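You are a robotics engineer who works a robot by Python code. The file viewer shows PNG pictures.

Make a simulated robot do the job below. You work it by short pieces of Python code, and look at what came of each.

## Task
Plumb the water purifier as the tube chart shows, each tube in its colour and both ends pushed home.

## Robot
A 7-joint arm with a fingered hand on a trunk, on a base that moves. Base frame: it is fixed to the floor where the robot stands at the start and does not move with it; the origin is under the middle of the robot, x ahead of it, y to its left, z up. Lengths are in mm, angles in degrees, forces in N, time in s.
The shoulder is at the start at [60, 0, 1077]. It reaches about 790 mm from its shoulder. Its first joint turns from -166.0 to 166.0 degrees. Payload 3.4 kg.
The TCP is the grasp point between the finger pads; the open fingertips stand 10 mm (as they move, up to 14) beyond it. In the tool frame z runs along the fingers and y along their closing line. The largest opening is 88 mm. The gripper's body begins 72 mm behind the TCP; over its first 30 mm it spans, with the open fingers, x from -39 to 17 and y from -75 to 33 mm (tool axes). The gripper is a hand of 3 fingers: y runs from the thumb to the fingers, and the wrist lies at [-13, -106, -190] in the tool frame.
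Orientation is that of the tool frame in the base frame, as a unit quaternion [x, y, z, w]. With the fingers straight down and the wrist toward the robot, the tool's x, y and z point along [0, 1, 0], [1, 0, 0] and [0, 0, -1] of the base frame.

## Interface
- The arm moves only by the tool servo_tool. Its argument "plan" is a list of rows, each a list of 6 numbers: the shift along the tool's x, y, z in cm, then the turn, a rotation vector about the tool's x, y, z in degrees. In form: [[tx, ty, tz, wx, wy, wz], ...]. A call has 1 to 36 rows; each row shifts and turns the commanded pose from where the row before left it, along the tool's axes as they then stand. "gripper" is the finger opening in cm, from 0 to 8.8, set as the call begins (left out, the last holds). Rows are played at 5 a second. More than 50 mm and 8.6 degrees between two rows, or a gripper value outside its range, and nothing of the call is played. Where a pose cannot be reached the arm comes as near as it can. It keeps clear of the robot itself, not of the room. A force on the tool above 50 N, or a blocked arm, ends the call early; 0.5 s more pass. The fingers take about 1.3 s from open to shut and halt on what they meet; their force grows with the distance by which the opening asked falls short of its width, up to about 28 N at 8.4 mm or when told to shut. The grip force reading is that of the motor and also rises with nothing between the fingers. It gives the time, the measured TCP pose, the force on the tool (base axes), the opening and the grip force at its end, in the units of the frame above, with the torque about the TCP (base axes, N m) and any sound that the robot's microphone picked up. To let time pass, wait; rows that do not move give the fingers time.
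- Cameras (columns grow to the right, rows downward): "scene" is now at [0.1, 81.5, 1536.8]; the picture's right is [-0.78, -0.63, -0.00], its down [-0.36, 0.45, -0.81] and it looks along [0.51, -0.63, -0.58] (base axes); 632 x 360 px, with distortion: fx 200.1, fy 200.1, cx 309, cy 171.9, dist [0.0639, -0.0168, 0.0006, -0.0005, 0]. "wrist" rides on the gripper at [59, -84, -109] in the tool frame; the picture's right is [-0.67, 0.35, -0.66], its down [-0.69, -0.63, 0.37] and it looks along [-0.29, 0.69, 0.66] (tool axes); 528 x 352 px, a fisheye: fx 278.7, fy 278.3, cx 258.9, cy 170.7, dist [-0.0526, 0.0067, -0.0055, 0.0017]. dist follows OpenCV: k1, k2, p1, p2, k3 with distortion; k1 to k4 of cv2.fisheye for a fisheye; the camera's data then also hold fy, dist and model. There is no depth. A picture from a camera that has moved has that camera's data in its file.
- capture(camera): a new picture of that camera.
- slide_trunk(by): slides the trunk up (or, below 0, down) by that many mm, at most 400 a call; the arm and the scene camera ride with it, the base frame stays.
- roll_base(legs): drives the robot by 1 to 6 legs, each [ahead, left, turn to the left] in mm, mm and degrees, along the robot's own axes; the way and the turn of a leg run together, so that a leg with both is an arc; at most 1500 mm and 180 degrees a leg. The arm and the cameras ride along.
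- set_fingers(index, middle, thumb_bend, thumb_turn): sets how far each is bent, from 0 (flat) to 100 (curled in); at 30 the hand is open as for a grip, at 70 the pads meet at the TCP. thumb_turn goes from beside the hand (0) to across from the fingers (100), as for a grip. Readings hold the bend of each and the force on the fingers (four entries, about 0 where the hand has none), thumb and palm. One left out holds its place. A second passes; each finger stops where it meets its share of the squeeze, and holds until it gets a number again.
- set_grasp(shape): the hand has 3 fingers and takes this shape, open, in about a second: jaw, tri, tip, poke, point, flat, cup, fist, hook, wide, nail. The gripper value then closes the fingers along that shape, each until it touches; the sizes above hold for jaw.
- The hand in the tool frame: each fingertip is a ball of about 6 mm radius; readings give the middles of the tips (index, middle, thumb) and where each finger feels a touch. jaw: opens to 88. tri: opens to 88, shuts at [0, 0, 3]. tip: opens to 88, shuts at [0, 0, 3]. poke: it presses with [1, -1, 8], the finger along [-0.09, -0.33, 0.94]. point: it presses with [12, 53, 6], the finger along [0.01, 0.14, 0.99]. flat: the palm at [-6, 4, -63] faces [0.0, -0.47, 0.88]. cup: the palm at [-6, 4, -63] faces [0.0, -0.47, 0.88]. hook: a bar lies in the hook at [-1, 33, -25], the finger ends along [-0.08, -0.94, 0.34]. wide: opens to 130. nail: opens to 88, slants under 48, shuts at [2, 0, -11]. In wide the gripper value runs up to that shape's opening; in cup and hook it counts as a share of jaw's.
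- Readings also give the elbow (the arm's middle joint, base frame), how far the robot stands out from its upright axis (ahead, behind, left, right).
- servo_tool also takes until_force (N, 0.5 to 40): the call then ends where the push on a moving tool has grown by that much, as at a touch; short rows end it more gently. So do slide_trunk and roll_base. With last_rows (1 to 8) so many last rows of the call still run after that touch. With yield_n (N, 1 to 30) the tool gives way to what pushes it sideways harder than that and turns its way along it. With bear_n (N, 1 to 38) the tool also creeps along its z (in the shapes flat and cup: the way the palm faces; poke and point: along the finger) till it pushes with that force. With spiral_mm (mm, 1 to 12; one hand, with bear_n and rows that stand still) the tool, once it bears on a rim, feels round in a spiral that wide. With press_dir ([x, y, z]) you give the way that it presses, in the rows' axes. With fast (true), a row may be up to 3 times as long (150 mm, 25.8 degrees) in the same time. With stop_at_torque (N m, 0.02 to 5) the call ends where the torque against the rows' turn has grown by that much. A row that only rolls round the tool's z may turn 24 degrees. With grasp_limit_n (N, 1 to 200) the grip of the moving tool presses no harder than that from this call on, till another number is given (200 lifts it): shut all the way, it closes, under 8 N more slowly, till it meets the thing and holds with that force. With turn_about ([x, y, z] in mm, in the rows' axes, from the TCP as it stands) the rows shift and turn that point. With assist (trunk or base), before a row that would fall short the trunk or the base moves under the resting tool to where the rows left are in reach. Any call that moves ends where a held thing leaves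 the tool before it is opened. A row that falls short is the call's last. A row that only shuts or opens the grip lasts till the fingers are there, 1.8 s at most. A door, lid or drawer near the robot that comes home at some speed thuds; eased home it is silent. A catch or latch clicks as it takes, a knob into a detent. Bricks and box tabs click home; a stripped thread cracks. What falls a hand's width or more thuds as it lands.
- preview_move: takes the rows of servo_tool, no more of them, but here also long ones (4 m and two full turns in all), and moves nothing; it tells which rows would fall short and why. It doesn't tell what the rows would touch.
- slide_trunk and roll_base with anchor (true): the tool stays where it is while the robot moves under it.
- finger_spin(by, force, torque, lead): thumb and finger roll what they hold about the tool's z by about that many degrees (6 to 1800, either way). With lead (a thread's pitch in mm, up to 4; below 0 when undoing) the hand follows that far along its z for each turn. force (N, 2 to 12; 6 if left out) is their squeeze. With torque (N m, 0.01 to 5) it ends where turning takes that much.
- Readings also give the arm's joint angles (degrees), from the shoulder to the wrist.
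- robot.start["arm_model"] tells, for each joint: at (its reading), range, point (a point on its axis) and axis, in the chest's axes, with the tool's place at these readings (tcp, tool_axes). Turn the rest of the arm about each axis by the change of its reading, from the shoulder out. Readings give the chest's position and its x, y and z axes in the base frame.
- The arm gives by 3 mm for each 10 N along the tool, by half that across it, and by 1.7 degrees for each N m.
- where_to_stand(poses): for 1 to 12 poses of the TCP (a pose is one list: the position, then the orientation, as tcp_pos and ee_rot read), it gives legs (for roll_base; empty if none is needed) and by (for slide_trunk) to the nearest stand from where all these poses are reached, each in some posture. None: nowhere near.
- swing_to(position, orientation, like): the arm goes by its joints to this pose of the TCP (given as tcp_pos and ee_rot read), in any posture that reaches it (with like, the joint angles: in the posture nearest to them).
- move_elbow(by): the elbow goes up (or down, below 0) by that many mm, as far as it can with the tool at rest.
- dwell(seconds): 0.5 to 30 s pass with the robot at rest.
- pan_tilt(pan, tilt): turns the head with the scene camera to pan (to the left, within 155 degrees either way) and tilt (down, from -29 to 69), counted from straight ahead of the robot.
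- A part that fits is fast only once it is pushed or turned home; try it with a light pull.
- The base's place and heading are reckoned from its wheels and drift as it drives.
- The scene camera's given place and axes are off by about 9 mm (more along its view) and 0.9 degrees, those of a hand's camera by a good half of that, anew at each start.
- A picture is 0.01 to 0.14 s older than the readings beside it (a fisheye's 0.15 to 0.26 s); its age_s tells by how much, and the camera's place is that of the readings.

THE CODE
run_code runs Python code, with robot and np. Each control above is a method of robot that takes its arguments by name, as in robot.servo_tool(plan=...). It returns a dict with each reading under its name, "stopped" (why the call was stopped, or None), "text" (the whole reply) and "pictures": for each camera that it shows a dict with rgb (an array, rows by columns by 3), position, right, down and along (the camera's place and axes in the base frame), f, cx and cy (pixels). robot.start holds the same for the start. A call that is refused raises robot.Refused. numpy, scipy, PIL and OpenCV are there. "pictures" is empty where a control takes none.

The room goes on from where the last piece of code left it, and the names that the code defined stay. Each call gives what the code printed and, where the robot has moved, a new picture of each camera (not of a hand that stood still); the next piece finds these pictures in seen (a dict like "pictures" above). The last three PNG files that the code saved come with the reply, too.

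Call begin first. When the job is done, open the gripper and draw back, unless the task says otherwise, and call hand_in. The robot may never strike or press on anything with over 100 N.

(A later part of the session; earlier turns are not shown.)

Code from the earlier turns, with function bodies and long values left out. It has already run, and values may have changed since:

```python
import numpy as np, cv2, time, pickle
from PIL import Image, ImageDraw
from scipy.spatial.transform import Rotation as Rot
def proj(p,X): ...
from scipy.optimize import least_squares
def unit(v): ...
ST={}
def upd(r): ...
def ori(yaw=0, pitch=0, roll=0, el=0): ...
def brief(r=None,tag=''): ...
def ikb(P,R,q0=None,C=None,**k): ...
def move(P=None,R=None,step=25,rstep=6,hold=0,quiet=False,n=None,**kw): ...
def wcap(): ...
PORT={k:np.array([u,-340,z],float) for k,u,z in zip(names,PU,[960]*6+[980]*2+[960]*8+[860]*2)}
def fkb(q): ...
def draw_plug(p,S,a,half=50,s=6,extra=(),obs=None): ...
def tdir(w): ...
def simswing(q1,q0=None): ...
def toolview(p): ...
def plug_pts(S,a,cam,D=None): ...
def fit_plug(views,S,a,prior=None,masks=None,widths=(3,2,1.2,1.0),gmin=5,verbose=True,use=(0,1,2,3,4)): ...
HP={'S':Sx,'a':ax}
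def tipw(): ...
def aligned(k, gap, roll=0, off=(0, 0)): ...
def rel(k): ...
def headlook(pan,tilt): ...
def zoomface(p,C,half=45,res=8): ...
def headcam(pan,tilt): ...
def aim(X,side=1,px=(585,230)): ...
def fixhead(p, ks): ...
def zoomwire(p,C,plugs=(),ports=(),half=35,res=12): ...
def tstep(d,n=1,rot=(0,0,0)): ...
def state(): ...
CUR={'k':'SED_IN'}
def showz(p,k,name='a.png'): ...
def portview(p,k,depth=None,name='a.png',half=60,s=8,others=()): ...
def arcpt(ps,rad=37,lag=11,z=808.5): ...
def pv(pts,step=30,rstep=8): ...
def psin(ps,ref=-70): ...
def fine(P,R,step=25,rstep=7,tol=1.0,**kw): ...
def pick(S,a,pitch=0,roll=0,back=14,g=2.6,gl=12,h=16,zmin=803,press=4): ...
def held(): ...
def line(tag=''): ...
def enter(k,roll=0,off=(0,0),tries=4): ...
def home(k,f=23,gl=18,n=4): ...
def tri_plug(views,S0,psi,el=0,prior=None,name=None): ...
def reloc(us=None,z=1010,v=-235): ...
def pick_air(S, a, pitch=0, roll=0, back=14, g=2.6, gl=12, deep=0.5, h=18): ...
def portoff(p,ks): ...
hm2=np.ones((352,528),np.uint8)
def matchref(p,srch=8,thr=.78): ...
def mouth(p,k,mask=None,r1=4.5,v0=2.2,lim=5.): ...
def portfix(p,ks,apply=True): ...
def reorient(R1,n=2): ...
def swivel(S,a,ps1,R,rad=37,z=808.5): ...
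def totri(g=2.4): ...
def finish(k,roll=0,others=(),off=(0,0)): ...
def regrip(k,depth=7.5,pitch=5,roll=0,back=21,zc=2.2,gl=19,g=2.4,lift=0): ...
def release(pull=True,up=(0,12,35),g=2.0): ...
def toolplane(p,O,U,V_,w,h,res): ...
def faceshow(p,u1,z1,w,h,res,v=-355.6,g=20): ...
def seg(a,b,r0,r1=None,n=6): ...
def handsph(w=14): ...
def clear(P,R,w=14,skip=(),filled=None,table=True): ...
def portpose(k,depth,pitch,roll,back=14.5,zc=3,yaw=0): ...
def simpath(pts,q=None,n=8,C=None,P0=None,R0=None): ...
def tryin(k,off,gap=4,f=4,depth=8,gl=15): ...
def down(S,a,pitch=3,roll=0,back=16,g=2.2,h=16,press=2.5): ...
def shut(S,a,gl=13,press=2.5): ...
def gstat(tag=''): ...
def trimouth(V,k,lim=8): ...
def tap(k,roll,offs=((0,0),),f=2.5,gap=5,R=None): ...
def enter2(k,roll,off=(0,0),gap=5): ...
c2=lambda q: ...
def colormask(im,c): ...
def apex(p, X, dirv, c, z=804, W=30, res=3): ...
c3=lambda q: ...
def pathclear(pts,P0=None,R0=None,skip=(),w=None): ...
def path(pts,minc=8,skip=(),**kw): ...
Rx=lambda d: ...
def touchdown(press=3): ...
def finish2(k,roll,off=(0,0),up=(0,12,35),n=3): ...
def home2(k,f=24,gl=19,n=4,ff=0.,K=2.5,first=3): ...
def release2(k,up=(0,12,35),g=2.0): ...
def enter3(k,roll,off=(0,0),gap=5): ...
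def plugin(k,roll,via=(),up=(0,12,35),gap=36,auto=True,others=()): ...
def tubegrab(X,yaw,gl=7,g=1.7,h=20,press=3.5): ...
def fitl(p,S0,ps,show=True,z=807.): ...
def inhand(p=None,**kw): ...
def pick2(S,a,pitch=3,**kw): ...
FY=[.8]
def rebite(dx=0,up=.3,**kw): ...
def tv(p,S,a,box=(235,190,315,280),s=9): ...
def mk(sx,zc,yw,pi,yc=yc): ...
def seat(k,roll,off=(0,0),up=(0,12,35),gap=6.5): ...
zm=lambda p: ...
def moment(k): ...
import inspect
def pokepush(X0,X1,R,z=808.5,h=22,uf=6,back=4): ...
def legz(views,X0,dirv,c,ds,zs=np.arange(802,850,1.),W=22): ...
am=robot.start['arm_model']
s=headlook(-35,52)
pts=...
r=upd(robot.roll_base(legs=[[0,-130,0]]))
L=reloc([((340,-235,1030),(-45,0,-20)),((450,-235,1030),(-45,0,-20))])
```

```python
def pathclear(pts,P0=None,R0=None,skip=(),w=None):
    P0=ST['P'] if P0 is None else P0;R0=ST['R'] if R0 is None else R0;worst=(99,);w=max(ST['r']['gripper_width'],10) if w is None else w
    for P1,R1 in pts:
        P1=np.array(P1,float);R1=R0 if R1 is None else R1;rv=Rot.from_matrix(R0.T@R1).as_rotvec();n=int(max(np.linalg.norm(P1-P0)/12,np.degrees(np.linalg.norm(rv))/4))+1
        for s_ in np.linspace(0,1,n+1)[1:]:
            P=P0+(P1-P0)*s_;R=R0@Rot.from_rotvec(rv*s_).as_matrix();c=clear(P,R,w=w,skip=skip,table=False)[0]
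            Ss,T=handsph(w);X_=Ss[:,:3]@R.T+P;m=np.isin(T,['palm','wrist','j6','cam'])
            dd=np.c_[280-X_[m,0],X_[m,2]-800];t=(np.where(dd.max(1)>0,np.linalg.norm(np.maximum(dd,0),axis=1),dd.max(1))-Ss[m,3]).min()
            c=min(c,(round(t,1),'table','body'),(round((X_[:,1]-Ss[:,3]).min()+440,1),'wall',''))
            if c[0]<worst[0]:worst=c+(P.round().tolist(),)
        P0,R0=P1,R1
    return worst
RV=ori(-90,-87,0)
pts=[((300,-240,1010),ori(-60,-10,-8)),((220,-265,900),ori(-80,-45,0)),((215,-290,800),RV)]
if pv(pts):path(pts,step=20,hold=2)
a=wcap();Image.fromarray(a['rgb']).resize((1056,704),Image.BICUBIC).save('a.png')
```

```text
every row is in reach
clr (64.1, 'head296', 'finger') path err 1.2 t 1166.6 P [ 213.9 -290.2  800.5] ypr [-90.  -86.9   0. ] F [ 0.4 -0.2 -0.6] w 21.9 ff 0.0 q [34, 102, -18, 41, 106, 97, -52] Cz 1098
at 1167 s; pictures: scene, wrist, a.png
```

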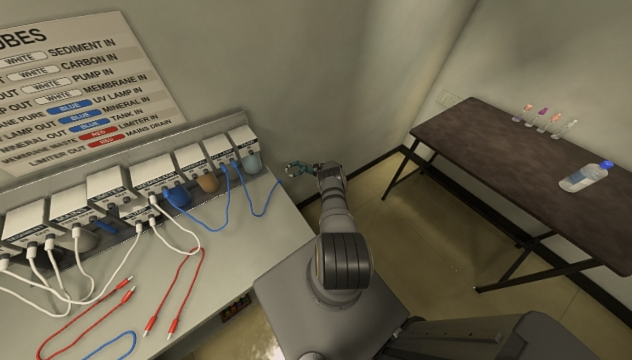

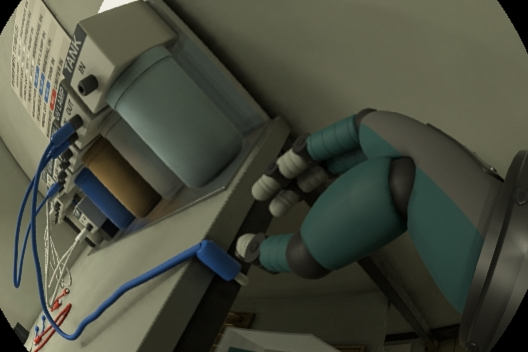

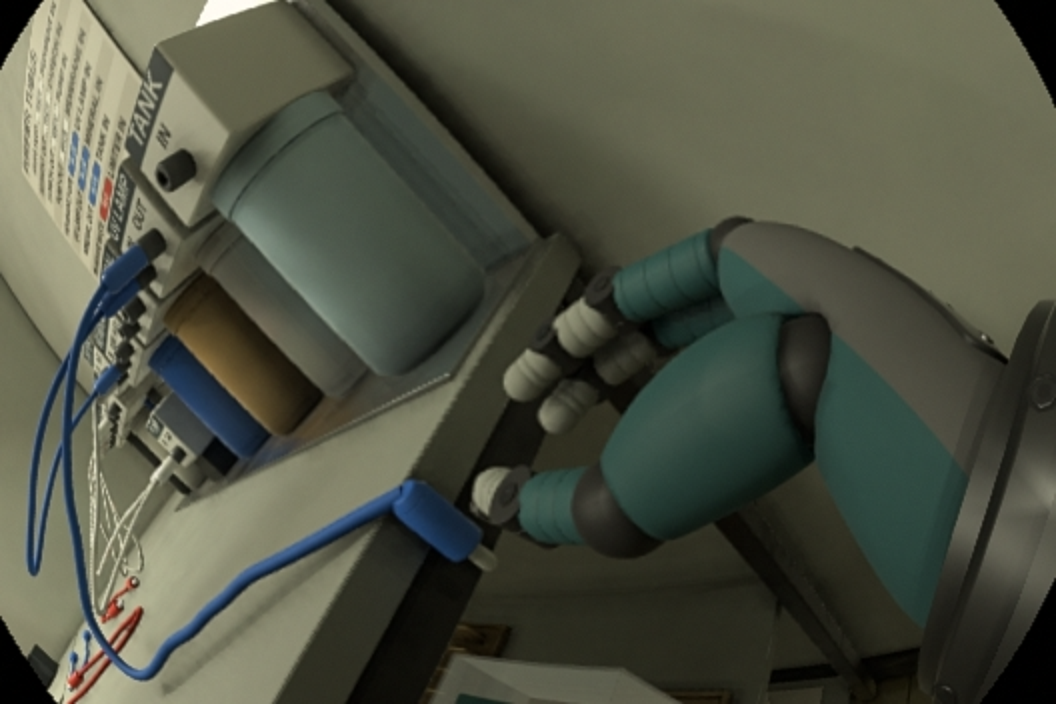

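```python
V=[a]
for P,R_ in (((245,-308,772),RV),((240,-292,755),ori(-112,-75,0))):
    path([(P,R_)],step=12,hold=3);V.append(wcap())
Image.fromarray(np.hstack([v['rgb'] for v in V[1:]])).save('a.png')
```

```text
clr (74.1, 'can339', 'finger') path err 1.4 t 1168.1 P [ 246.2 -308.7  772.1] ypr [-90.1 -86.8   0. ] F [-0.4  0.4  0.1] w 21.9 ff 0.1 q [33, 111, -16, 27, 107, 92, -49] Cz 1098  
clr (75.3, 'can339', 'finger') path err 2.2 t 1169.8 P [ 239.  -290.2  754. ] ypr [-111.9  -75.2    0.3] F [-0.8  0.5  0.2] w 21.9 ff 0.0 q [26, 88, -14, 79, 122, 82, -80] Cz 1099
at 1170 s; pictures: scene, wrist, a.png
```

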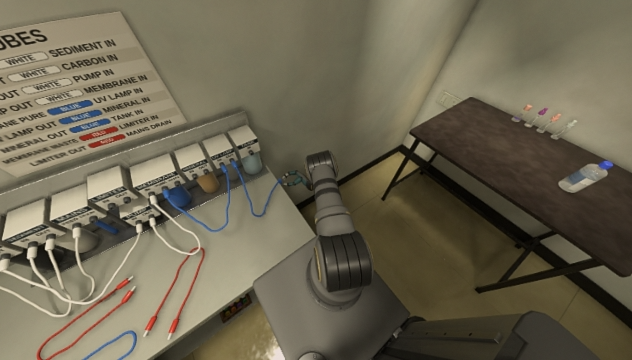

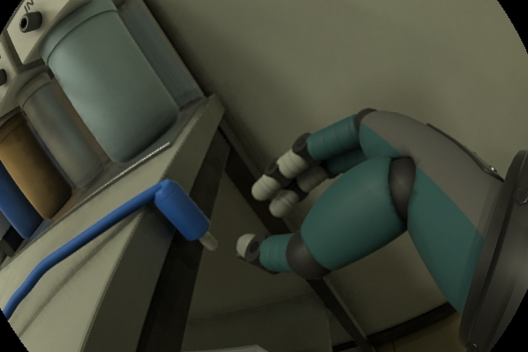

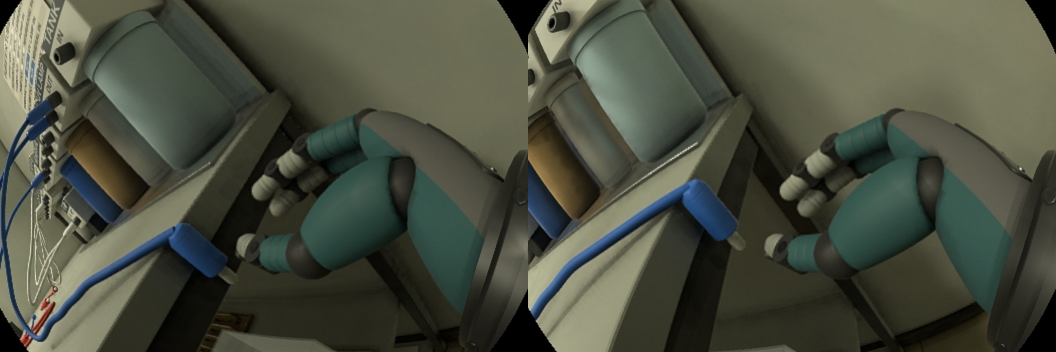

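```python
def tri3(views,uvs,X0):
    s=least_squares(lambda X:np.concatenate([proj(p,X)-u for p,u in zip(views,uvs)]),X0);print(s.x.round(1),s.fun.round(1));return s.x
tip=tri3(V,[(246,282),(235,280),(213.5,247)],[270,-283,760.])
Sx=tri3(V,[(235,274),(219,268),(202,233)],[270,-283,770.])
J=tri3(V,[(203,246),(175,231),(163,187)],[270,-283,800.])
S,av=fit_plug(V,Sx,unit(tip-J),use=(0,1,2,3),widths=(2.5,1.5,1.0),gmin=3)
Image.fromarray(np.hstack([draw_plug(v,S,av,half=40,s=5) for v in V])).save('f.png')
```

```text
[ 270.9 -283.3  755.7] [-0.6  0.7  0.6 -0.3 -0.1 -0.2]
[ 269.3 -282.   768.3] [-0.9  0.5  1.4  0.6 -0.7 -0.9]
[ 269.1 -282.2  799.6] [-1.6  1.1  1.7 -0.  -0.5 -0.8]
fit S [ 269.61 -282.26  769.92] a [-0.073, 0.052, -0.996] psi,el [-125.5  -84.8] n [[20, 10, 6, 3, 0], [20, 10, 6, 3, 0], [20, 10, 6, 3, 0]] rms 1.18
at 1170 s; pictures: f.png
```

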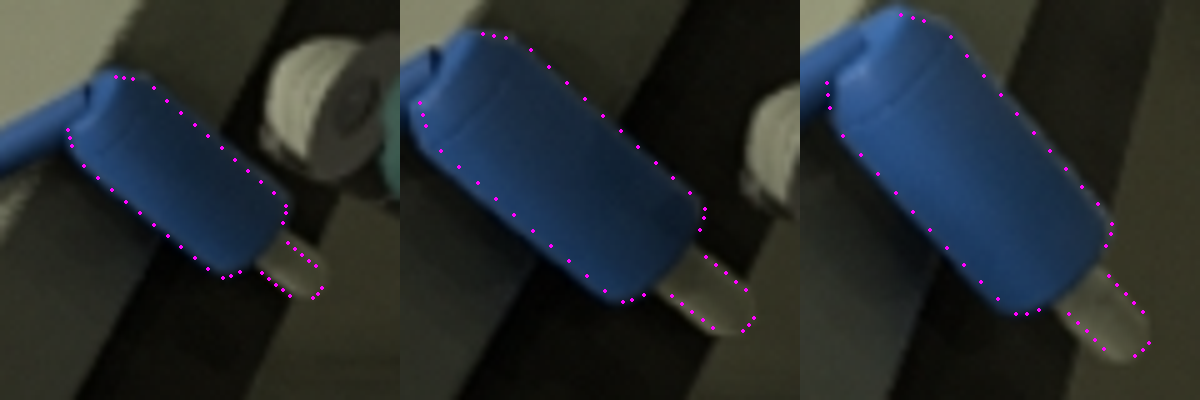

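```python
S,av=fit_plug(V,S,[0,0,-1.],prior=lambda S,a:[np.degrees(a[0])/.4,np.degrees(a[1])/.4],use=(0,1,2,3),widths=(1.5,1.0),gmin=3)
RV=ori(-90,-88,0);G=S-av*15.5-RV@np.array([0,-.5,2.0]);print(G)
fine(G+[-22,0,0],RV,step=12)
V2=[wcap()]
path([(G,RV)],step=3,hold=2,until_force=3)
if not ST['r']['stopped']:fine(G,RV,tol=.7)
brief();upd(robot.dwell(seconds=1))
b=wcap();print('plug in tool',((S-ST['P'])@ST['R']).round(1),(av@ST['R']).round(3))
Image.fromarray(np.hstack([draw_plug(v,S,av,half=40,s=7) for v in (V2[0],b)])).save('f.png')
```

```text
fit S [ 269.43 -282.3   770.12] a [-0.003, 0.005, -1.0] psi,el [-152.7  -89.7] n [[19, 10, 6, 3, 0], [20, 10, 6, 3, 0], [20, 10, 6, 3, 0]] rms 1.25
[ 267.48 -282.88  785.69]
clr (np.float64(64.3), 'table', 'body') path err 2.3 t 1174.7 P [ 266.1 -281.1  785.7] ypr [-89.8 -88.    0. ] F [-0.3 -0.2  0.2] w 21.9 ff 0.0 q [28, 98, -16, 55, 108, 97, -61] Cz 1098 stopped in row 10: the force on the tool changed by as much as was asked; the commanded pose now lies on the row's line, as far along as the tool got ["stopped in row 10: the force on the tool changed by as much as was asked; the commanded pose now lies on the row's line, as far along as the tool got"]
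 t 1174.7 P [ 266.1 -281.1  785.7] ypr [-89.8 -88.    0. ] F [-0.3 -0.2  0.2] w 21.9 ff 0.0 q [28, 98, -16, 55, 108, 97, -61] Cz 1098 stopped in row 10: the force on the tool changed by as much as was asked; the commanded pose now lies on the row's line, as far along as the tool got ["stopped in row 10: the force on the tool changed by as much as was asked; the commanded pose now lies on the row's line, as far along as the tool got"]
plug in tool [-15.4   1.4   3.7] [-1.   -0.01  0.03]
at 1176 s; pictures: scene, wrist, f.png
```

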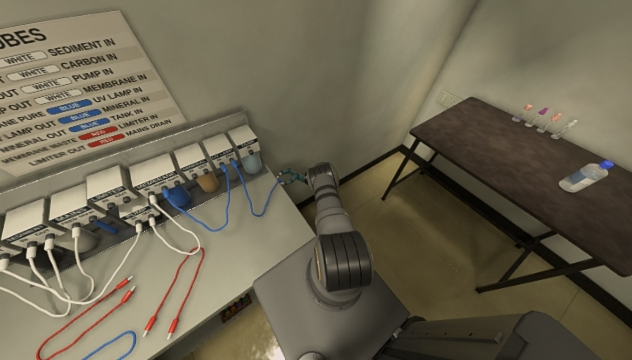

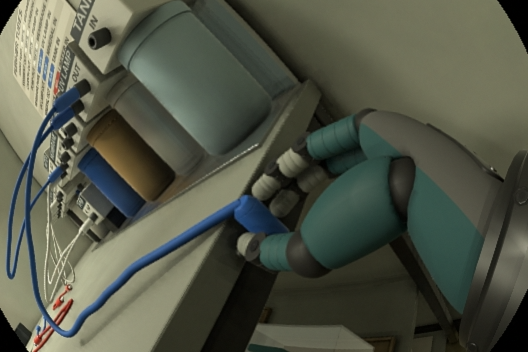

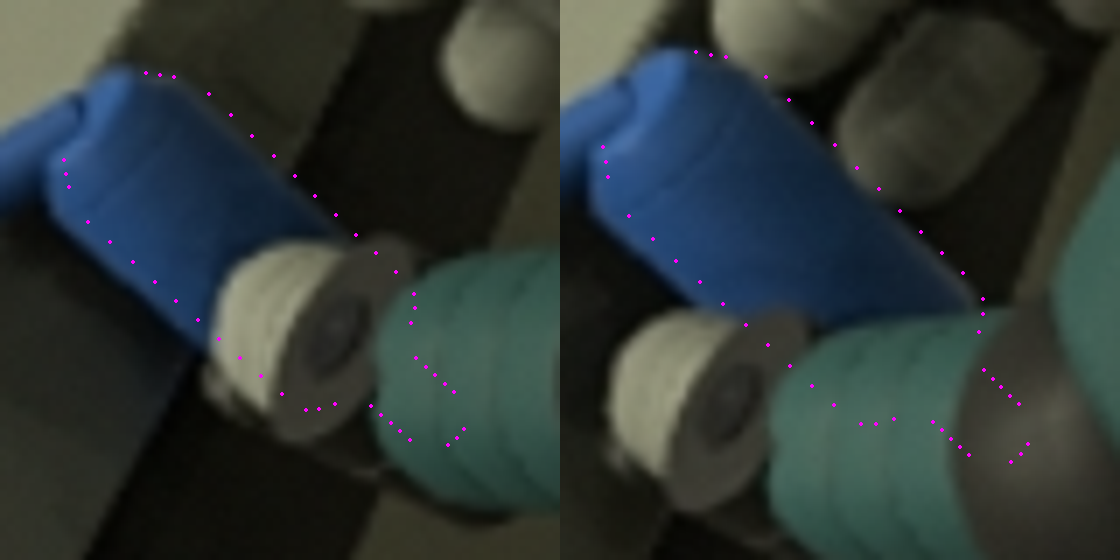

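```python
for i in range(2):
    r=upd(robot.servo_tool(plan=[[0]*6]*3,bear_n=2.5,press_dir=tdir([1,0,0])));brief(r);print(r.get('touch'),r['finger forces'])
    if r.get('touch') or ST['P'][0]>268.5:break
b=wcap();print('plug in tool',((S-ST['P'])@ST['R']).round(1),(av@ST['R']).round(3))
Image.fromarray(draw_plug(b,S,av,half=40,s=7)).save('f.png')
```

```text
t 1176.9 P [ 266.  -281.   785.4] ypr [-90.  -88.    0.3] F [-4.6 -0.9 -1.2] w 21.3 ff 0.0 q [27, 98, -16, 55, 108, 96, -61] Cz 1098  
[[10.8, 17.0, 10.0], None, None] [4.0, 0.0, 0.0, 0.1, 0.0, 0.0]
plug in tool [-15.2   1.4   3.9] [-1.    0.    0.03]
at 1177 s; pictures: scene, wrist, f.png
```

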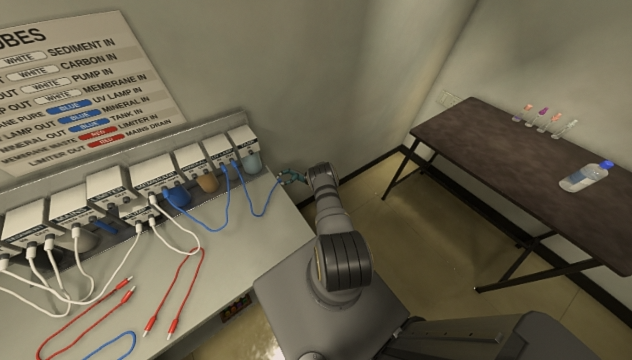

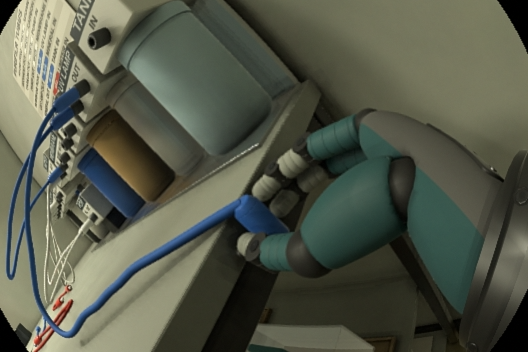

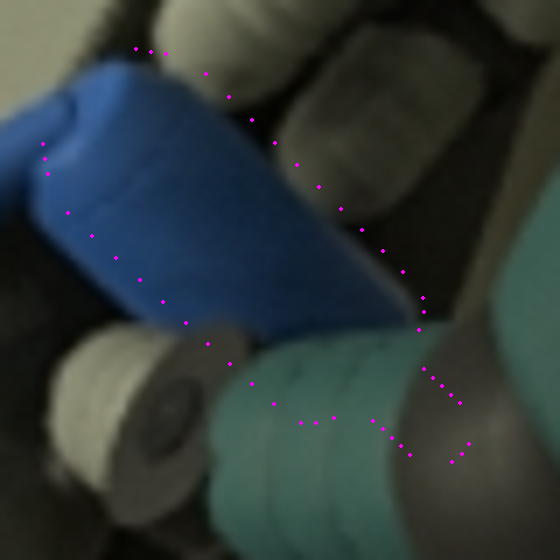

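```python
r=upd(robot.servo_tool(plan=tstep((-.8,0,0),1)+[[0]*6]))
r=upd(robot.servo_tool(plan=[[0]*6]*2,gripper=0,grasp_limit_n=13));brief(r,'shut');gstat()
FY.clear();HP['p0']=2;HP.pop('raw',None);CUR['t0']=r['time'];HP['a']=unit(np.array([-1,0,.035]));HP['S']=np.array([-15,-1.6,3.3])
if held():
    move(ST['P']+[-6,0,3],step=4,quiet=True);move(ST['P']+[0,0,45],step=10,hold=2,quiet=True);wcap();inhand();gstat()
    Image.fromarray(tv(toolview(ST['wrist']),HP['S'],HP['a'])).save('a.png')
```

```text
shut t 1179.3 P [ 265.5 -281.6  784.2] ypr [-89.8 -88.    0.2] F [-2.7 -0.5  0.5] w 10.0 ff 13.1 q [28, 98, -16, 55, 108, 96, -61] Cz 1098  
 w 10.0 tips [[6.9, 10.4, 3.5], [-7.3, 9.9, 2.9], [1.1, -13.3, 1.8]] dz [np.float64(1.3), np.float64(0.3), np.float64(1.0)] ff [8.9, 5.6] 11.9
inhand S [-13.9  -1.7   0.7] zc 0.9 yaw 0.1 pitch -0.8 grid [  1.  -2. -14.] sc 4.26 w 10.0 touch z [3.1, 2.9, 2.9]
   blend yaw -0.6 pitch -1.7 S [-13.9  -1.9   0.5]
 w 10.0 tips [[6.9, 10.4, 3.5], [-6.8, 9.1, 3.3], [-0.6, -12.9, 2.2]] dz [np.float64(-0.4), np.float64(-0.4), np.float64(0.7)] ff [5.9, 6.3] 12.4
at 1182 s; pictures: scene, wrist, h.png, a.png
```

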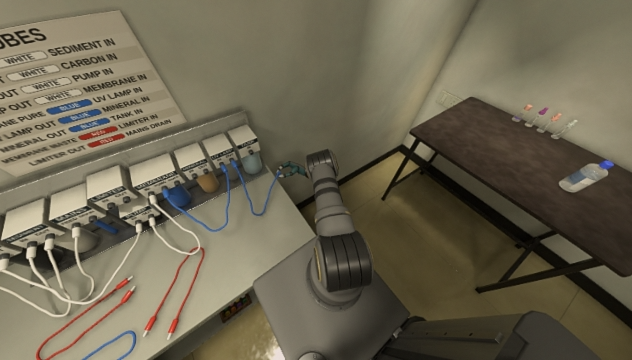

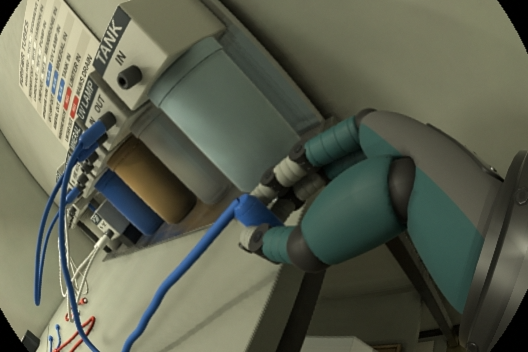

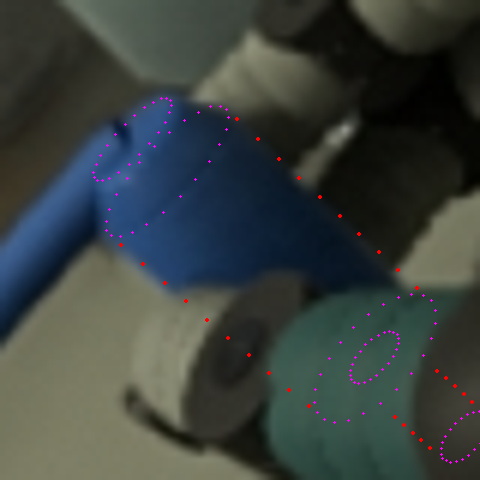

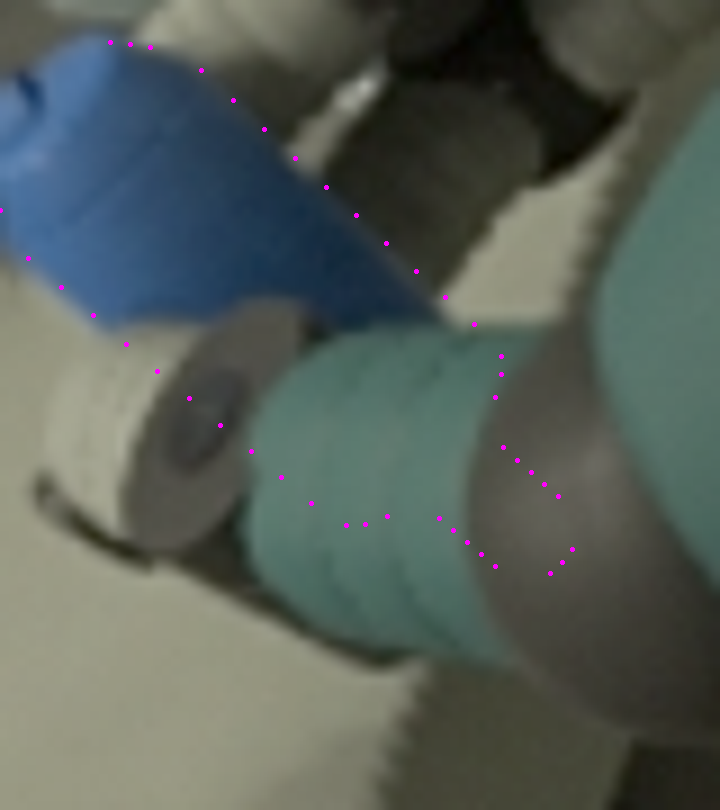

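```python
pts=[((262,-270,875),ori(-88,-60,0)),((300,-250,930),ori(-75,-15,0)),((370,-235,1000),ori(-45,0,0)),((470,-235,1010),ori(-10,0,0)),((540,-250,1000),ori(0,0,0))]
if pv(pts):
    path(pts[:3],step=18,hold=1);gstat()
    Image.fromarray(wcap()['rgb']).save('a.png')
    if held():path(pts[3:],step=18,hold=2);gstat();wcap();inhand()
```

```text
every row is in reach
clr (51.8, 'TANK', 'finger') path err 2.3 t 1186.0 P [ 372.1 -235.6  999.5] ypr [-45.  -0.   0.] F [ 0.9 -0.3 -0.4] w 11.0 ff 13.2 q [-38, 15, -51, 117, 62, 47, -95] Cz 1098  
 w 11.0 tips [[6.9, 9.2, 3.4], [-8.1, 9.2, 2.8], [-0.6, -12.9, 2.2]] dz [np.float64(0.3), np.float64(0.3), np.float64(0.5)] ff [5.3, 6.9] 12.1
clr (62.6, 'UV_OUT', 'finger') path err 1.2 t 1188.9 P [ 540.5 -249.4  999.1] ypr [-0.1  0.1  0.2] F [-0.3 -0.5 -0.5] w 10.4 ff 13.1 q [-40, 34, -37, 89, 62, 70, -107] Cz 1098  
 w 10.4 tips [[8.0, 9.1, 3.1], [-5.7, 9.4, 2.2], [1.1, -13.5, 1.9]] dz [np.float64(0.3), np.float64(-0.3), np.float64(0.9)] ff [4.2, 8.6] 12.9
inhand S [-13.3  -2.2   1.1] zc 0.9 yaw 0.0 pitch 0.8 grid [  1.   0. -14.] sc 5.78 w 10.4 touch z [3.4, 1.9, 2.8]
   blend yaw -0.2 pitch 0.5 S [-13.3  -2.3   1. ]
at 1189 s; pictures: scene, wrist, a.png, h.png
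```

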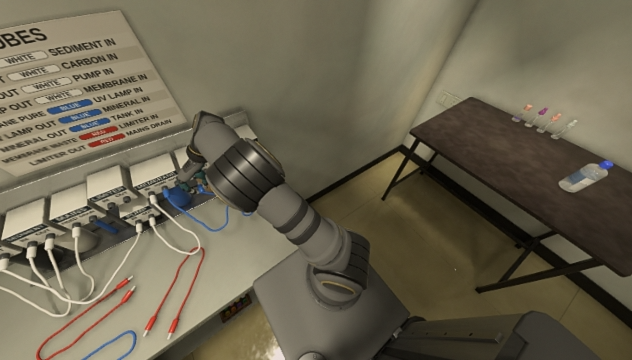

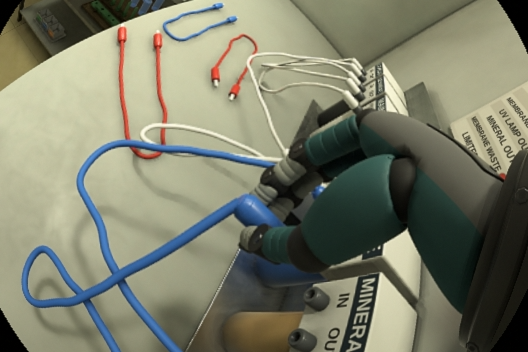

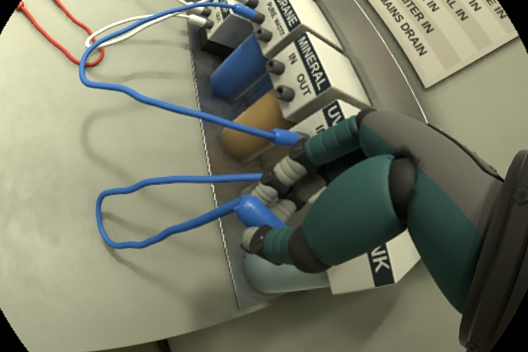

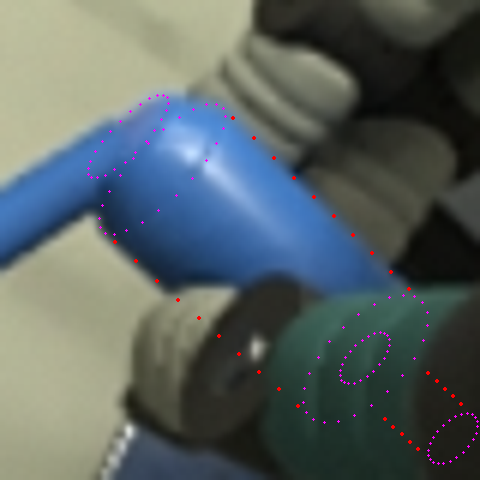

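```python
ok=plugin('MIN_IN',0,others=('MIN_OUT',));print(ok)
```

```text
end clr (6.8, 'head583', 'finger')
every row is in reach
clr (47.4, 'MIN_IN', 'finger') path err 1.5 t 1190.1 P [ 549.5 -278.7  961.4] ypr [ 0.4  0.4 -0.4] F [-1.  -0.9  0.1] w 10.4 ff 12.5 q [-35, 44, -33, 81, 66, 70, -109] Cz 1098  
 w 10.4 tips [[8.0, 9.1, 3.1], [-5.7, 9.4, 2.2], [1.1, -13.5, 1.9]] dz [np.float64(0.0), np.float64(-0.5), np.float64(0.3)] ff [4.2, 8.5] 12.9
inhand S [-13.   -2.3   0.8] zc 0.8 yaw 0.0 pitch -0.1 grid [  1.  -2. -13.] sc 5.77 w 10.4 touch z [3.1, 1.7, 2.2]
   blend yaw 0.3 pitch 0.3 S [-13.   -2.2   0.9]
portfix [('MIN_IN', 0.72, [-2.3, -1.0])] -> [-2.7  0.8 -0.2]
pre t 1192.8 tip [-2.3  6.8 -1.9] F [ 0.2  0.1 -1. ] T [0.02 0.   0.01] w 9.8 x [7.1, -6.2, 2.0]  
in  t 1194.9 tip [-3.5  0.8  0. ] F [ 0.3  1.9 -0.2] T [ 0.   -0.02  0.03] w 9.8 x [7.8, -6.2, 2.0] stopped in row 8: the force on the tool  
adj [ 0.  0. -0.] t 1195.9 tip [-3.4  0.6  0.5] F [ 0.4  4.4 -1.2] T [ 0.03 -0.01 -0.01] w 9.7 x [7.8, -6.2, 2.0]  
entered False
 w 9.7 tips [[7.8, 9.2, 4.4], [-6.2, 7.9, 2.2], [2.0, -12.7, 1.6]] dz [np.float64(-0.8), np.float64(-0.5), np.float64(0.1)] ff [4.2, 8.5] 12.3
[-3.4  0.6  0.5]
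False
at 1196 s; pictures: scene, wrist, b.png, a.png, h.png
```

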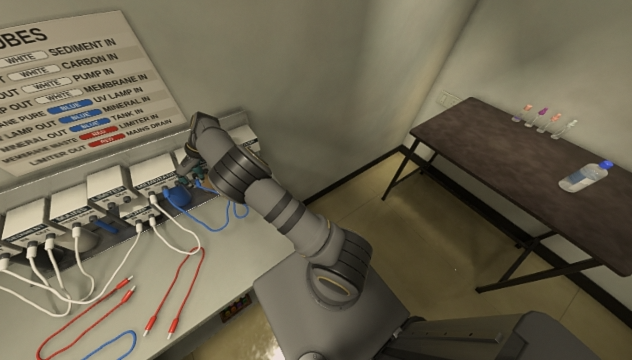

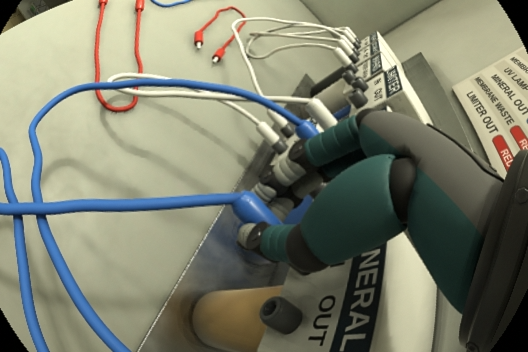

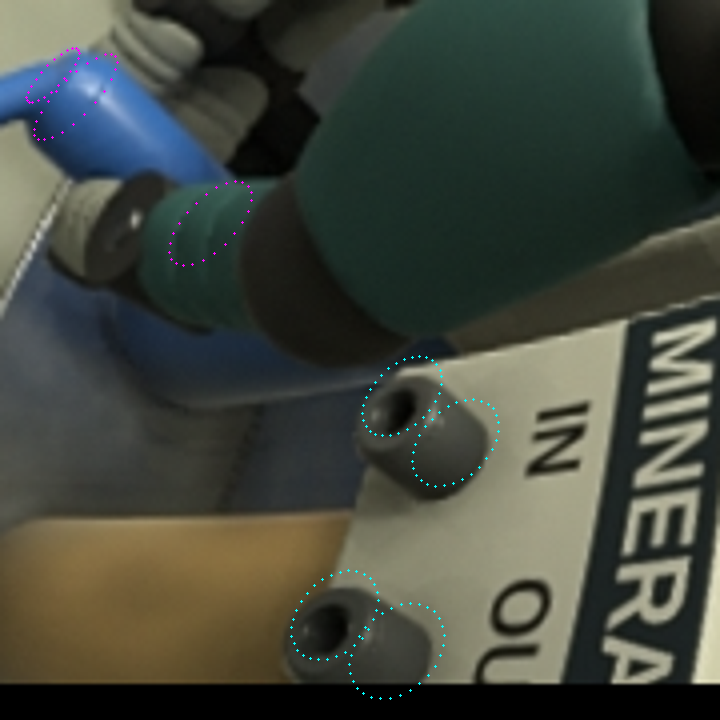

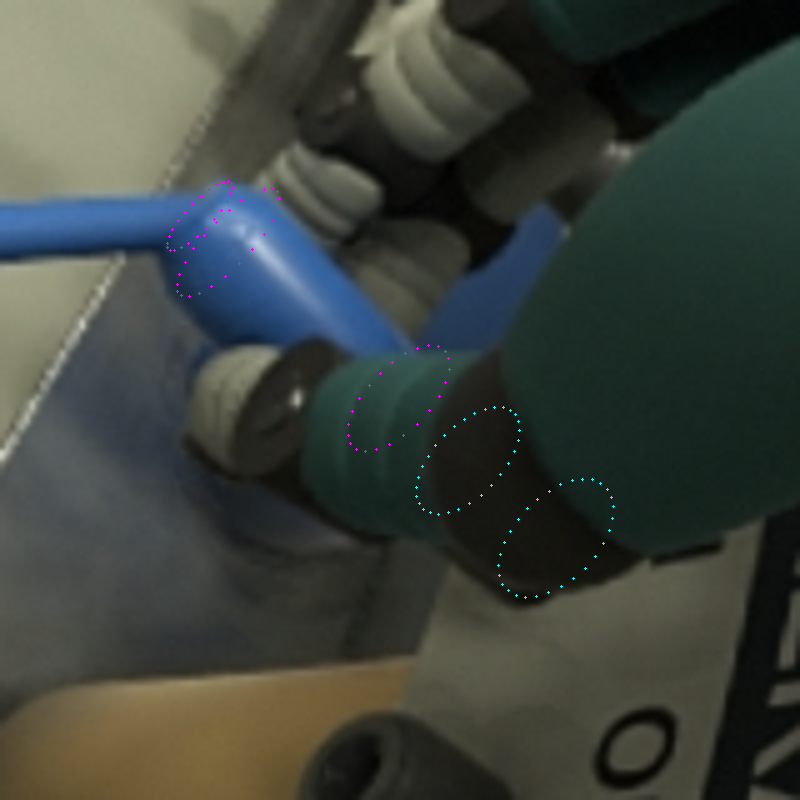

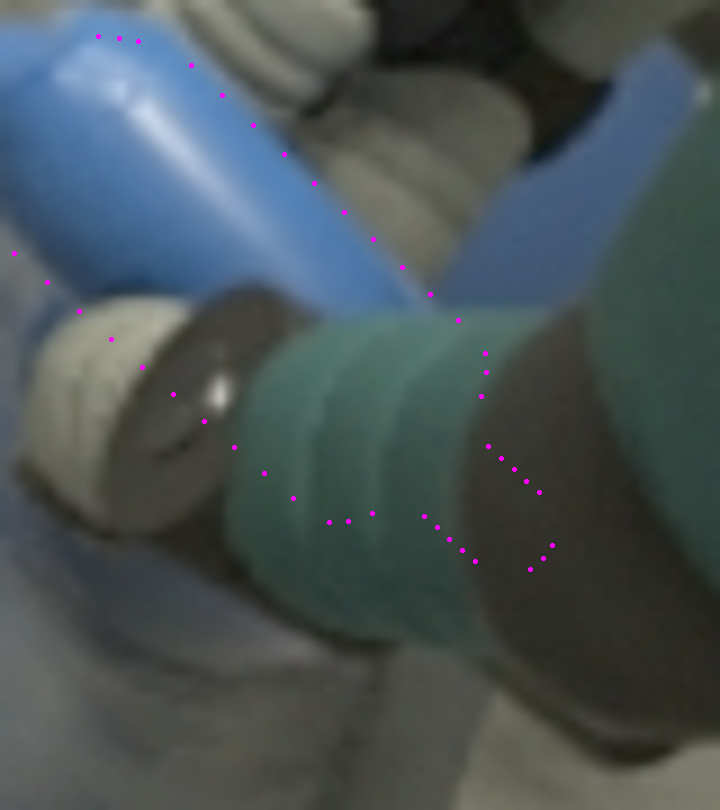

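```python
move(ST['P']+[0,12,0],step=6,quiet=True)
R=ST['R'].copy();VV=[]
for P in ((548,-280,961),(575,-290,985),(520,-262,962)):
    path([(P,R)],step=15,hold=3);VV.append(wcap());inhand()
    portfix(VV[-1],['MIN_IN','MIN_OUT'],apply=False)
Image.fromarray(np.hstack([portview(v,'MIN_IN',None,name=None,half=70,s=4,others=('MIN_OUT',)) for v in VV])).save('a.png')
Image.fromarray(tv(toolview(ST['wrist']),HP['S'],HP['a'],box=(225,185,315,280))).save('b.png');gstat()
```

```text
clr (33.5, 'MIN_IN', 'finger') path err 1.1 t 1197.8 P [ 546.9 -280.1  961.2] ypr [-0.5  0.1 -0.1] F [1.6 0.4 0.7] w 9.7 ff 12.8 q [-34, 44, -32, 81, 65, 69, -108] Cz 1098  
inhand S [-12.5  -2.3   1. ] zc 0.7 yaw 0.0 pitch 1.4 grid [  1.   0. -13.] sc 5.48 w 9.7 touch z [3.2, 2.0, 1.3]
   blend yaw -0.4 pitch 0.8 S [-12.5  -2.4   0.9]
portfix [('MIN_OUT', 0.72, [-0.8, 0.2])] -> [-0.6 -0.3  0. ]
clr (40.7, 'WASTE', 'finger') path err 1.4 t 1199.1 P [ 575.6 -289.5  983.8] ypr [-0.5  0.1 -0.1] F [ 0.3 -0.4  0.8] w 9.6 ff 12.4 q [-35, 45, -32, 74, 63, 70, -101] Cz 1098  
inhand S [-12.6  -1.9   0.9] zc 1.0 yaw 0.1 pitch -0.7 grid [  1.  -2. -13.] sc 5.53 w 9.6 touch z [2.5, 3.3, 2.1]
   blend yaw 0.3 pitch -0.4 S [-12.6  -1.9   0.9]
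portfix [('MIN_IN', 0.93, [-3.3, -0.3])] -> [-3.2  0.1 -0.1]
clr (45.4, 'MIN_IN', 'finger') path err 0.7 t 1201.0 P [ 519.6 -261.5  961.8] ypr [-0.5  0.5  0.3] F [-0.5  0.3  0.4] w 9.5 ff 12.8 q [-34, 39, -34, 89, 64, 68, -113] Cz 1098  
inhand S [-13.2  -1.9   1.2] zc 0.8 yaw 0.2 pitch 1.3 grid [  1.   0. -14.] sc 5.66 w 9.5 touch z [3.3, 3.3, 2.2]
   blend yaw -0.2 pitch 0.8 S [-13.2  -2.    1. ]
portfix [('MIN_OUT', 0.78, [0.0, -1.0])] -> [-0.6  1.1 -0.1]
 w 9.5 tips [[7.8, 9.2, 4.4], [-6.1, 9.0, 3.3], [0.3, -12.7, 1.8]] dz [np.float64(-1.1), np.float64(0.0), np.float64(0.4)] ff [4.0, 7.8] 11.9
at 1201 s; pictures: scene, wrist, h.png, a.png, b.png
```

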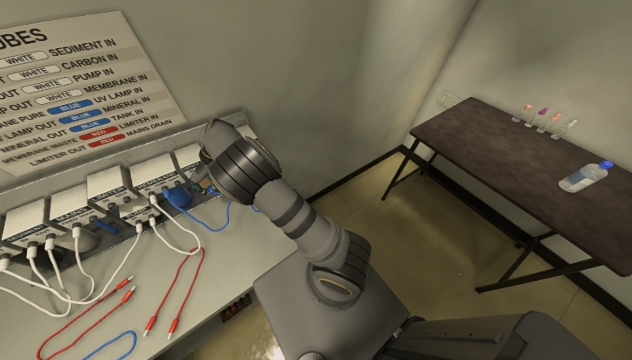

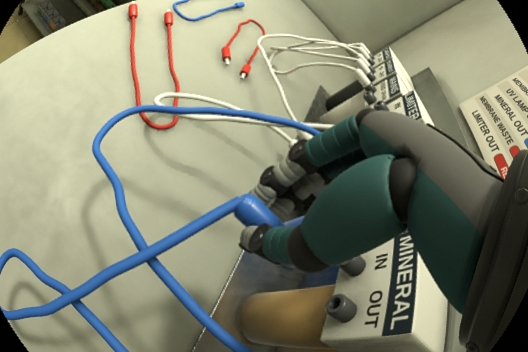

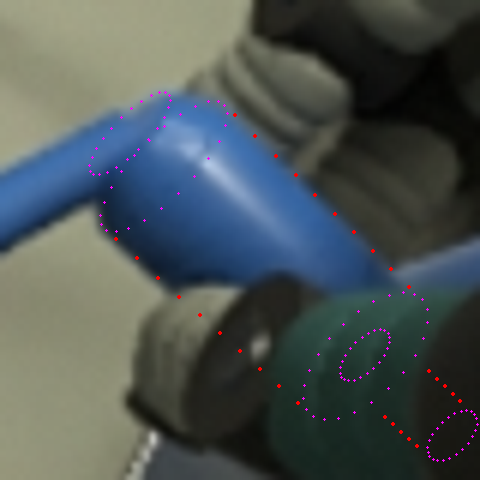

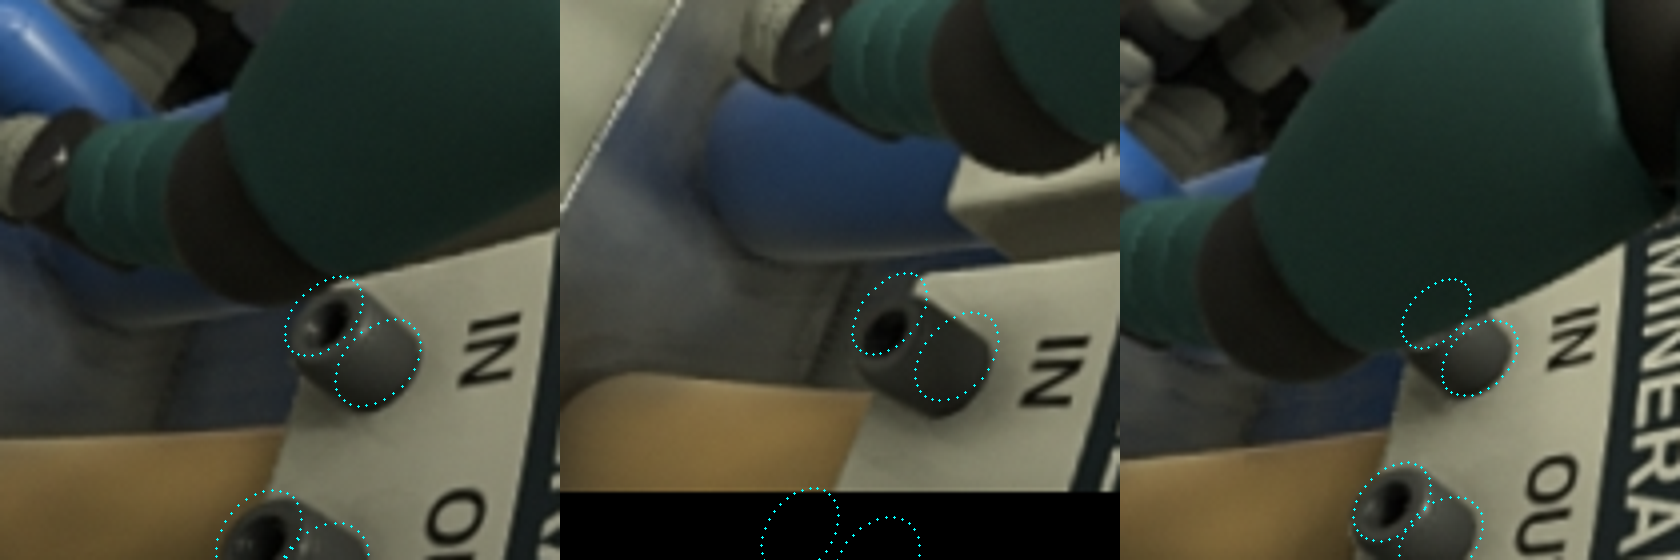

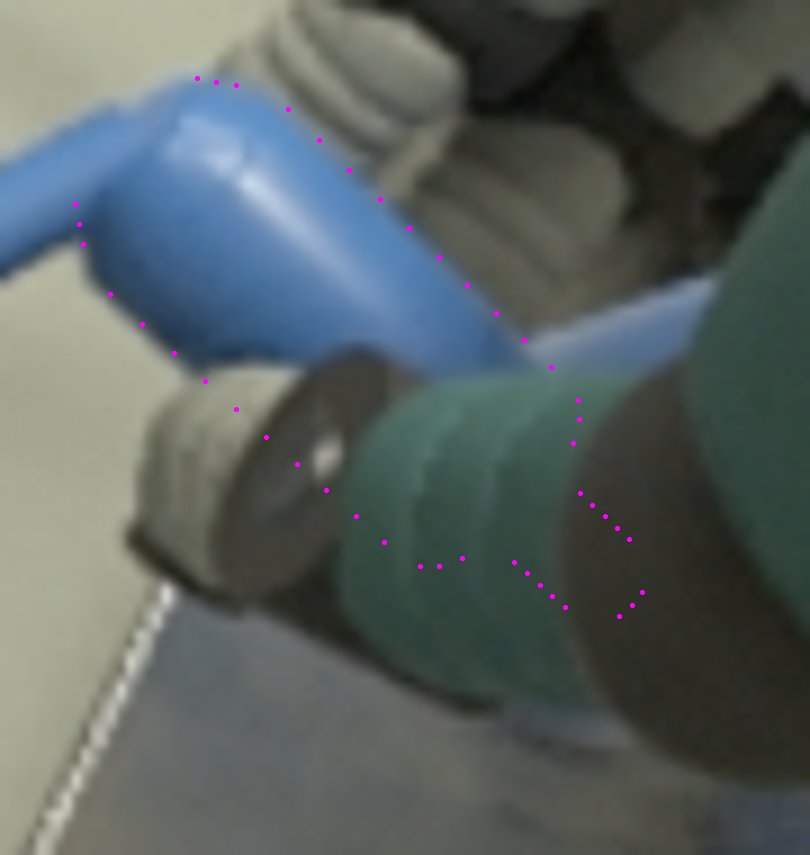

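```python
path([aligned('MIN_IN',22,0,(-1.2,-.3))],step=12,hold=1)
ok=seat('MIN_IN',0,(-1.2,-.3));print(ok)
```

```text
clr (33.2, 'MIN_IN', 'finger') path err 2.0 t 1202.3 P [ 549.5 -290.2  961.8] ypr [ 0.2  0.7 -0.1] F [-0.3  0.2  0.4] w 9.6 ff 12.7 q [-32, 46, -32, 77, 65, 70, -108] Cz 1098  
pre t 1203.7 tip [-1.5  6.7 -1.2] F [0.3 0.  0.2] T [ 0.   -0.03  0.04] w 9.0 x [7.8, -7.9, 0.3]  
in  t 1205.8 tip [-1.4 -0.5  0.6] F [ 0.3  0.6 -0.4] T [0.06 0.01 0.  ] w 10.1 x [7.5, -7.9, 0.3] stopped in row 8: the force on the tool  
adj [ 0.  0. -0.] t 1206.8 tip [-1.2 -1.4 -1.4] F [-0.1  2.7 -0.1] T [ 0.02 -0.04  0.  ] w 10.1 x [7.5, -7.9, 0.3]  
adj [-0.  0. -0.] t 1207.8 tip [-0.7 -2.2 -0.7] F [1.3 5.7 0.1] T [-0.    0.01 -0.01] w 10.2 x [7.5, -6.6, 0.3]  
adj [0.8 0.  0.1] t 1208.8 tip [-0.4 -4.7 -0.1] F [-1.   4.  -0.6] T [-0.    0.01 -0.04] w 10.0 x [7.5, -7.5, 1.0]  
entered True
 w 10.0 tips [[7.5, 9.5, 2.7], [-7.5, 9.1, 1.9], [1.0, -12.5, 1.7]] dz [np.float64(0.1), np.float64(0.0), np.float64(1.6)] ff [4.9, 7.0] 12.7
push [-1.3 -0.  -0.3] t 1210.2 tip [-1.6 -8.1 -1.3] F [ 0.2 18.3  0.2] T [ 0.03 -0.04  0.02] w 9.5 x [8.5, -9.6, 2.2]  
    M [ 0.04 -0.04  0.02]
push [-0.4 -0.   0.7] t 1211.1 tip [  0.2 -10.    0.8] F [ 0.2 17.4 -1.7] T [ 0.06 -0.02  0.07] w 9.7 x [6.6, -8.0, 5.4]  
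    M [ 0.   -0.02  0.1 ]
push [-2.3 -0.   0.1] t 1211.9 tip [ -1.3 -14.    0.2] F [ 1.6 18.   0.7] T [ 0.   -0.03  0.09] w 8.6 x [6.8, -6.2, 5.9]  
    M [-0.01 -0.03  0.08]
push [-2.1 -0.  -0.2] t 1212.7 tip [ -2.5 -14.2   0.6] F [ 3.3 18.8 -0.6] T [ 0.07 -0.05  0.13] w 7.8 x [6.8, -7.7, 6.7]  
    M [ 0.03 -0.05  0.07]
snap False
 w 7.8 tips [[6.8, 11.1, 3.5], [-7.7, 10.3, 3.7], [6.7, -10.4, 1.3]] dz [np.float64(0.1), np.float64(-0.6), np.float64(1.0)] ff [8.2, 9.1] 15.3
[ -2.5 -14.2   0.6]
False
at 1213 s; pictures: scene, wrist, a.png, h.png
```

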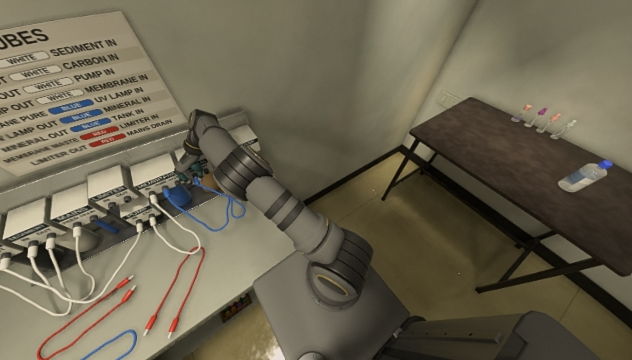

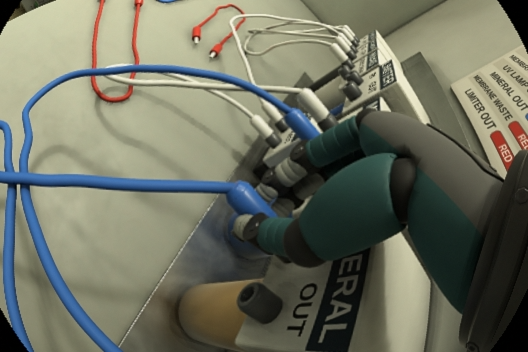

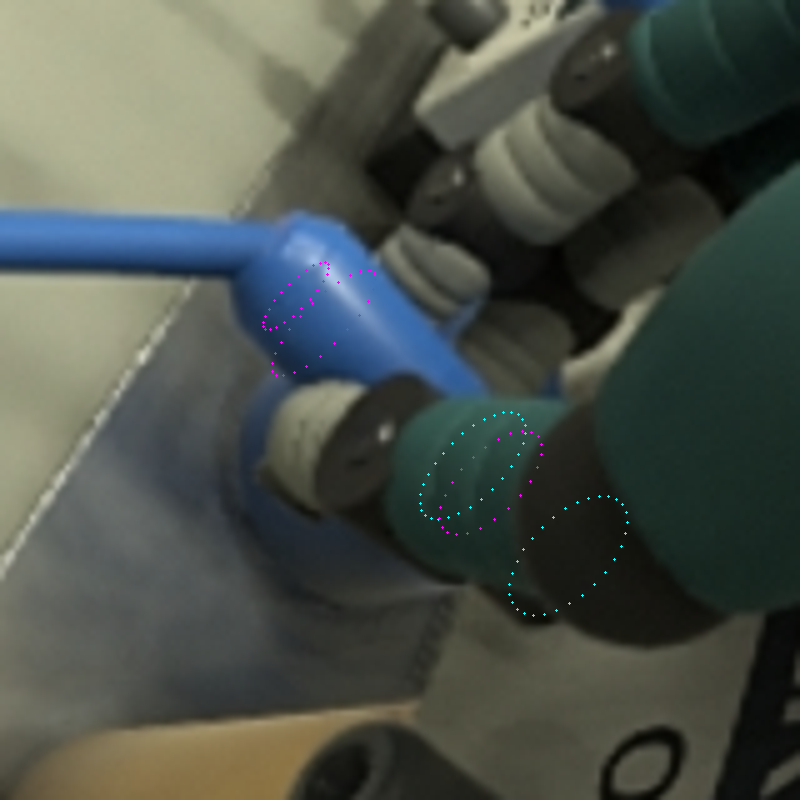

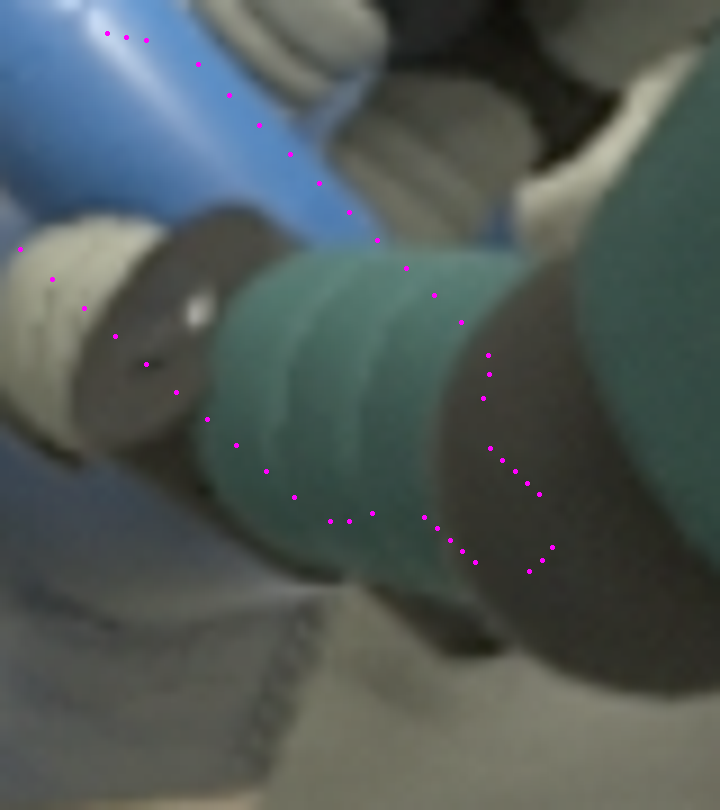

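```python
k='MIN_IN'
F=ST['F'];r=upd(robot.servo_tool(plan=tstep((F[0]*.4,max(F[1],0)*.28,F[2]*.4),2)+[[0]*6]));line('ease')
r=upd(robot.servo_tool(plan=[[0]*6]*2,gripper=2.2));line('open')
p=wcap();portview(p,k,8,half=80,s=5)
P,R=portpose(k,8,3,0,back=19,zc=2.2);fine(P+[-1,0,0],R,step=4,tol=.8)
p=wcap();portview(p,k,8,half=80,s=5,name='b.png',others=('MIN_OUT',))
Sw,aw=fit_plug([p],PORT[k]+[-1,4.7,0],[0,-1.,0],prior=lambda S,a:[(S[0]-PORT[k][0]+1)/1.5,(S[2]-PORT[k][2])/1.,np.degrees(a[0])/3,np.degrees(a[2])/3],masks=[hm2],use=(0,4),widths=(2.5,1.5,1.));print(Sw-PORT[k]);Image.fromarray(draw_plug(p,Sw,aw,half=45)).save('f.png')
```

```text
ease t 1213.4 tip [ -3.4 -11.7   0.2] F [ 3.1  9.1 -0.1] T [-0.04 -0.02  0.13] w 7.8 x [6.8, -7.7, 5.9]  
open t 1216.2 tip [ -2.2 -12.9   1.4] F [-0.6  0.3  0.6] T [ 0.    0.05 -0.01] w 20.7 x [7.3, -7.5, 1.0]  
fit S [ 547.3 -335.   960.1] a [0.0, -1.0, 0.0] psi,el [0. 0.] n [[0, 0, 0, 0, 0]] rms 0.00
[-1.   4.7  0. ]
at 1218 s; pictures: scene, wrist, a.png, b.png, f.png
```

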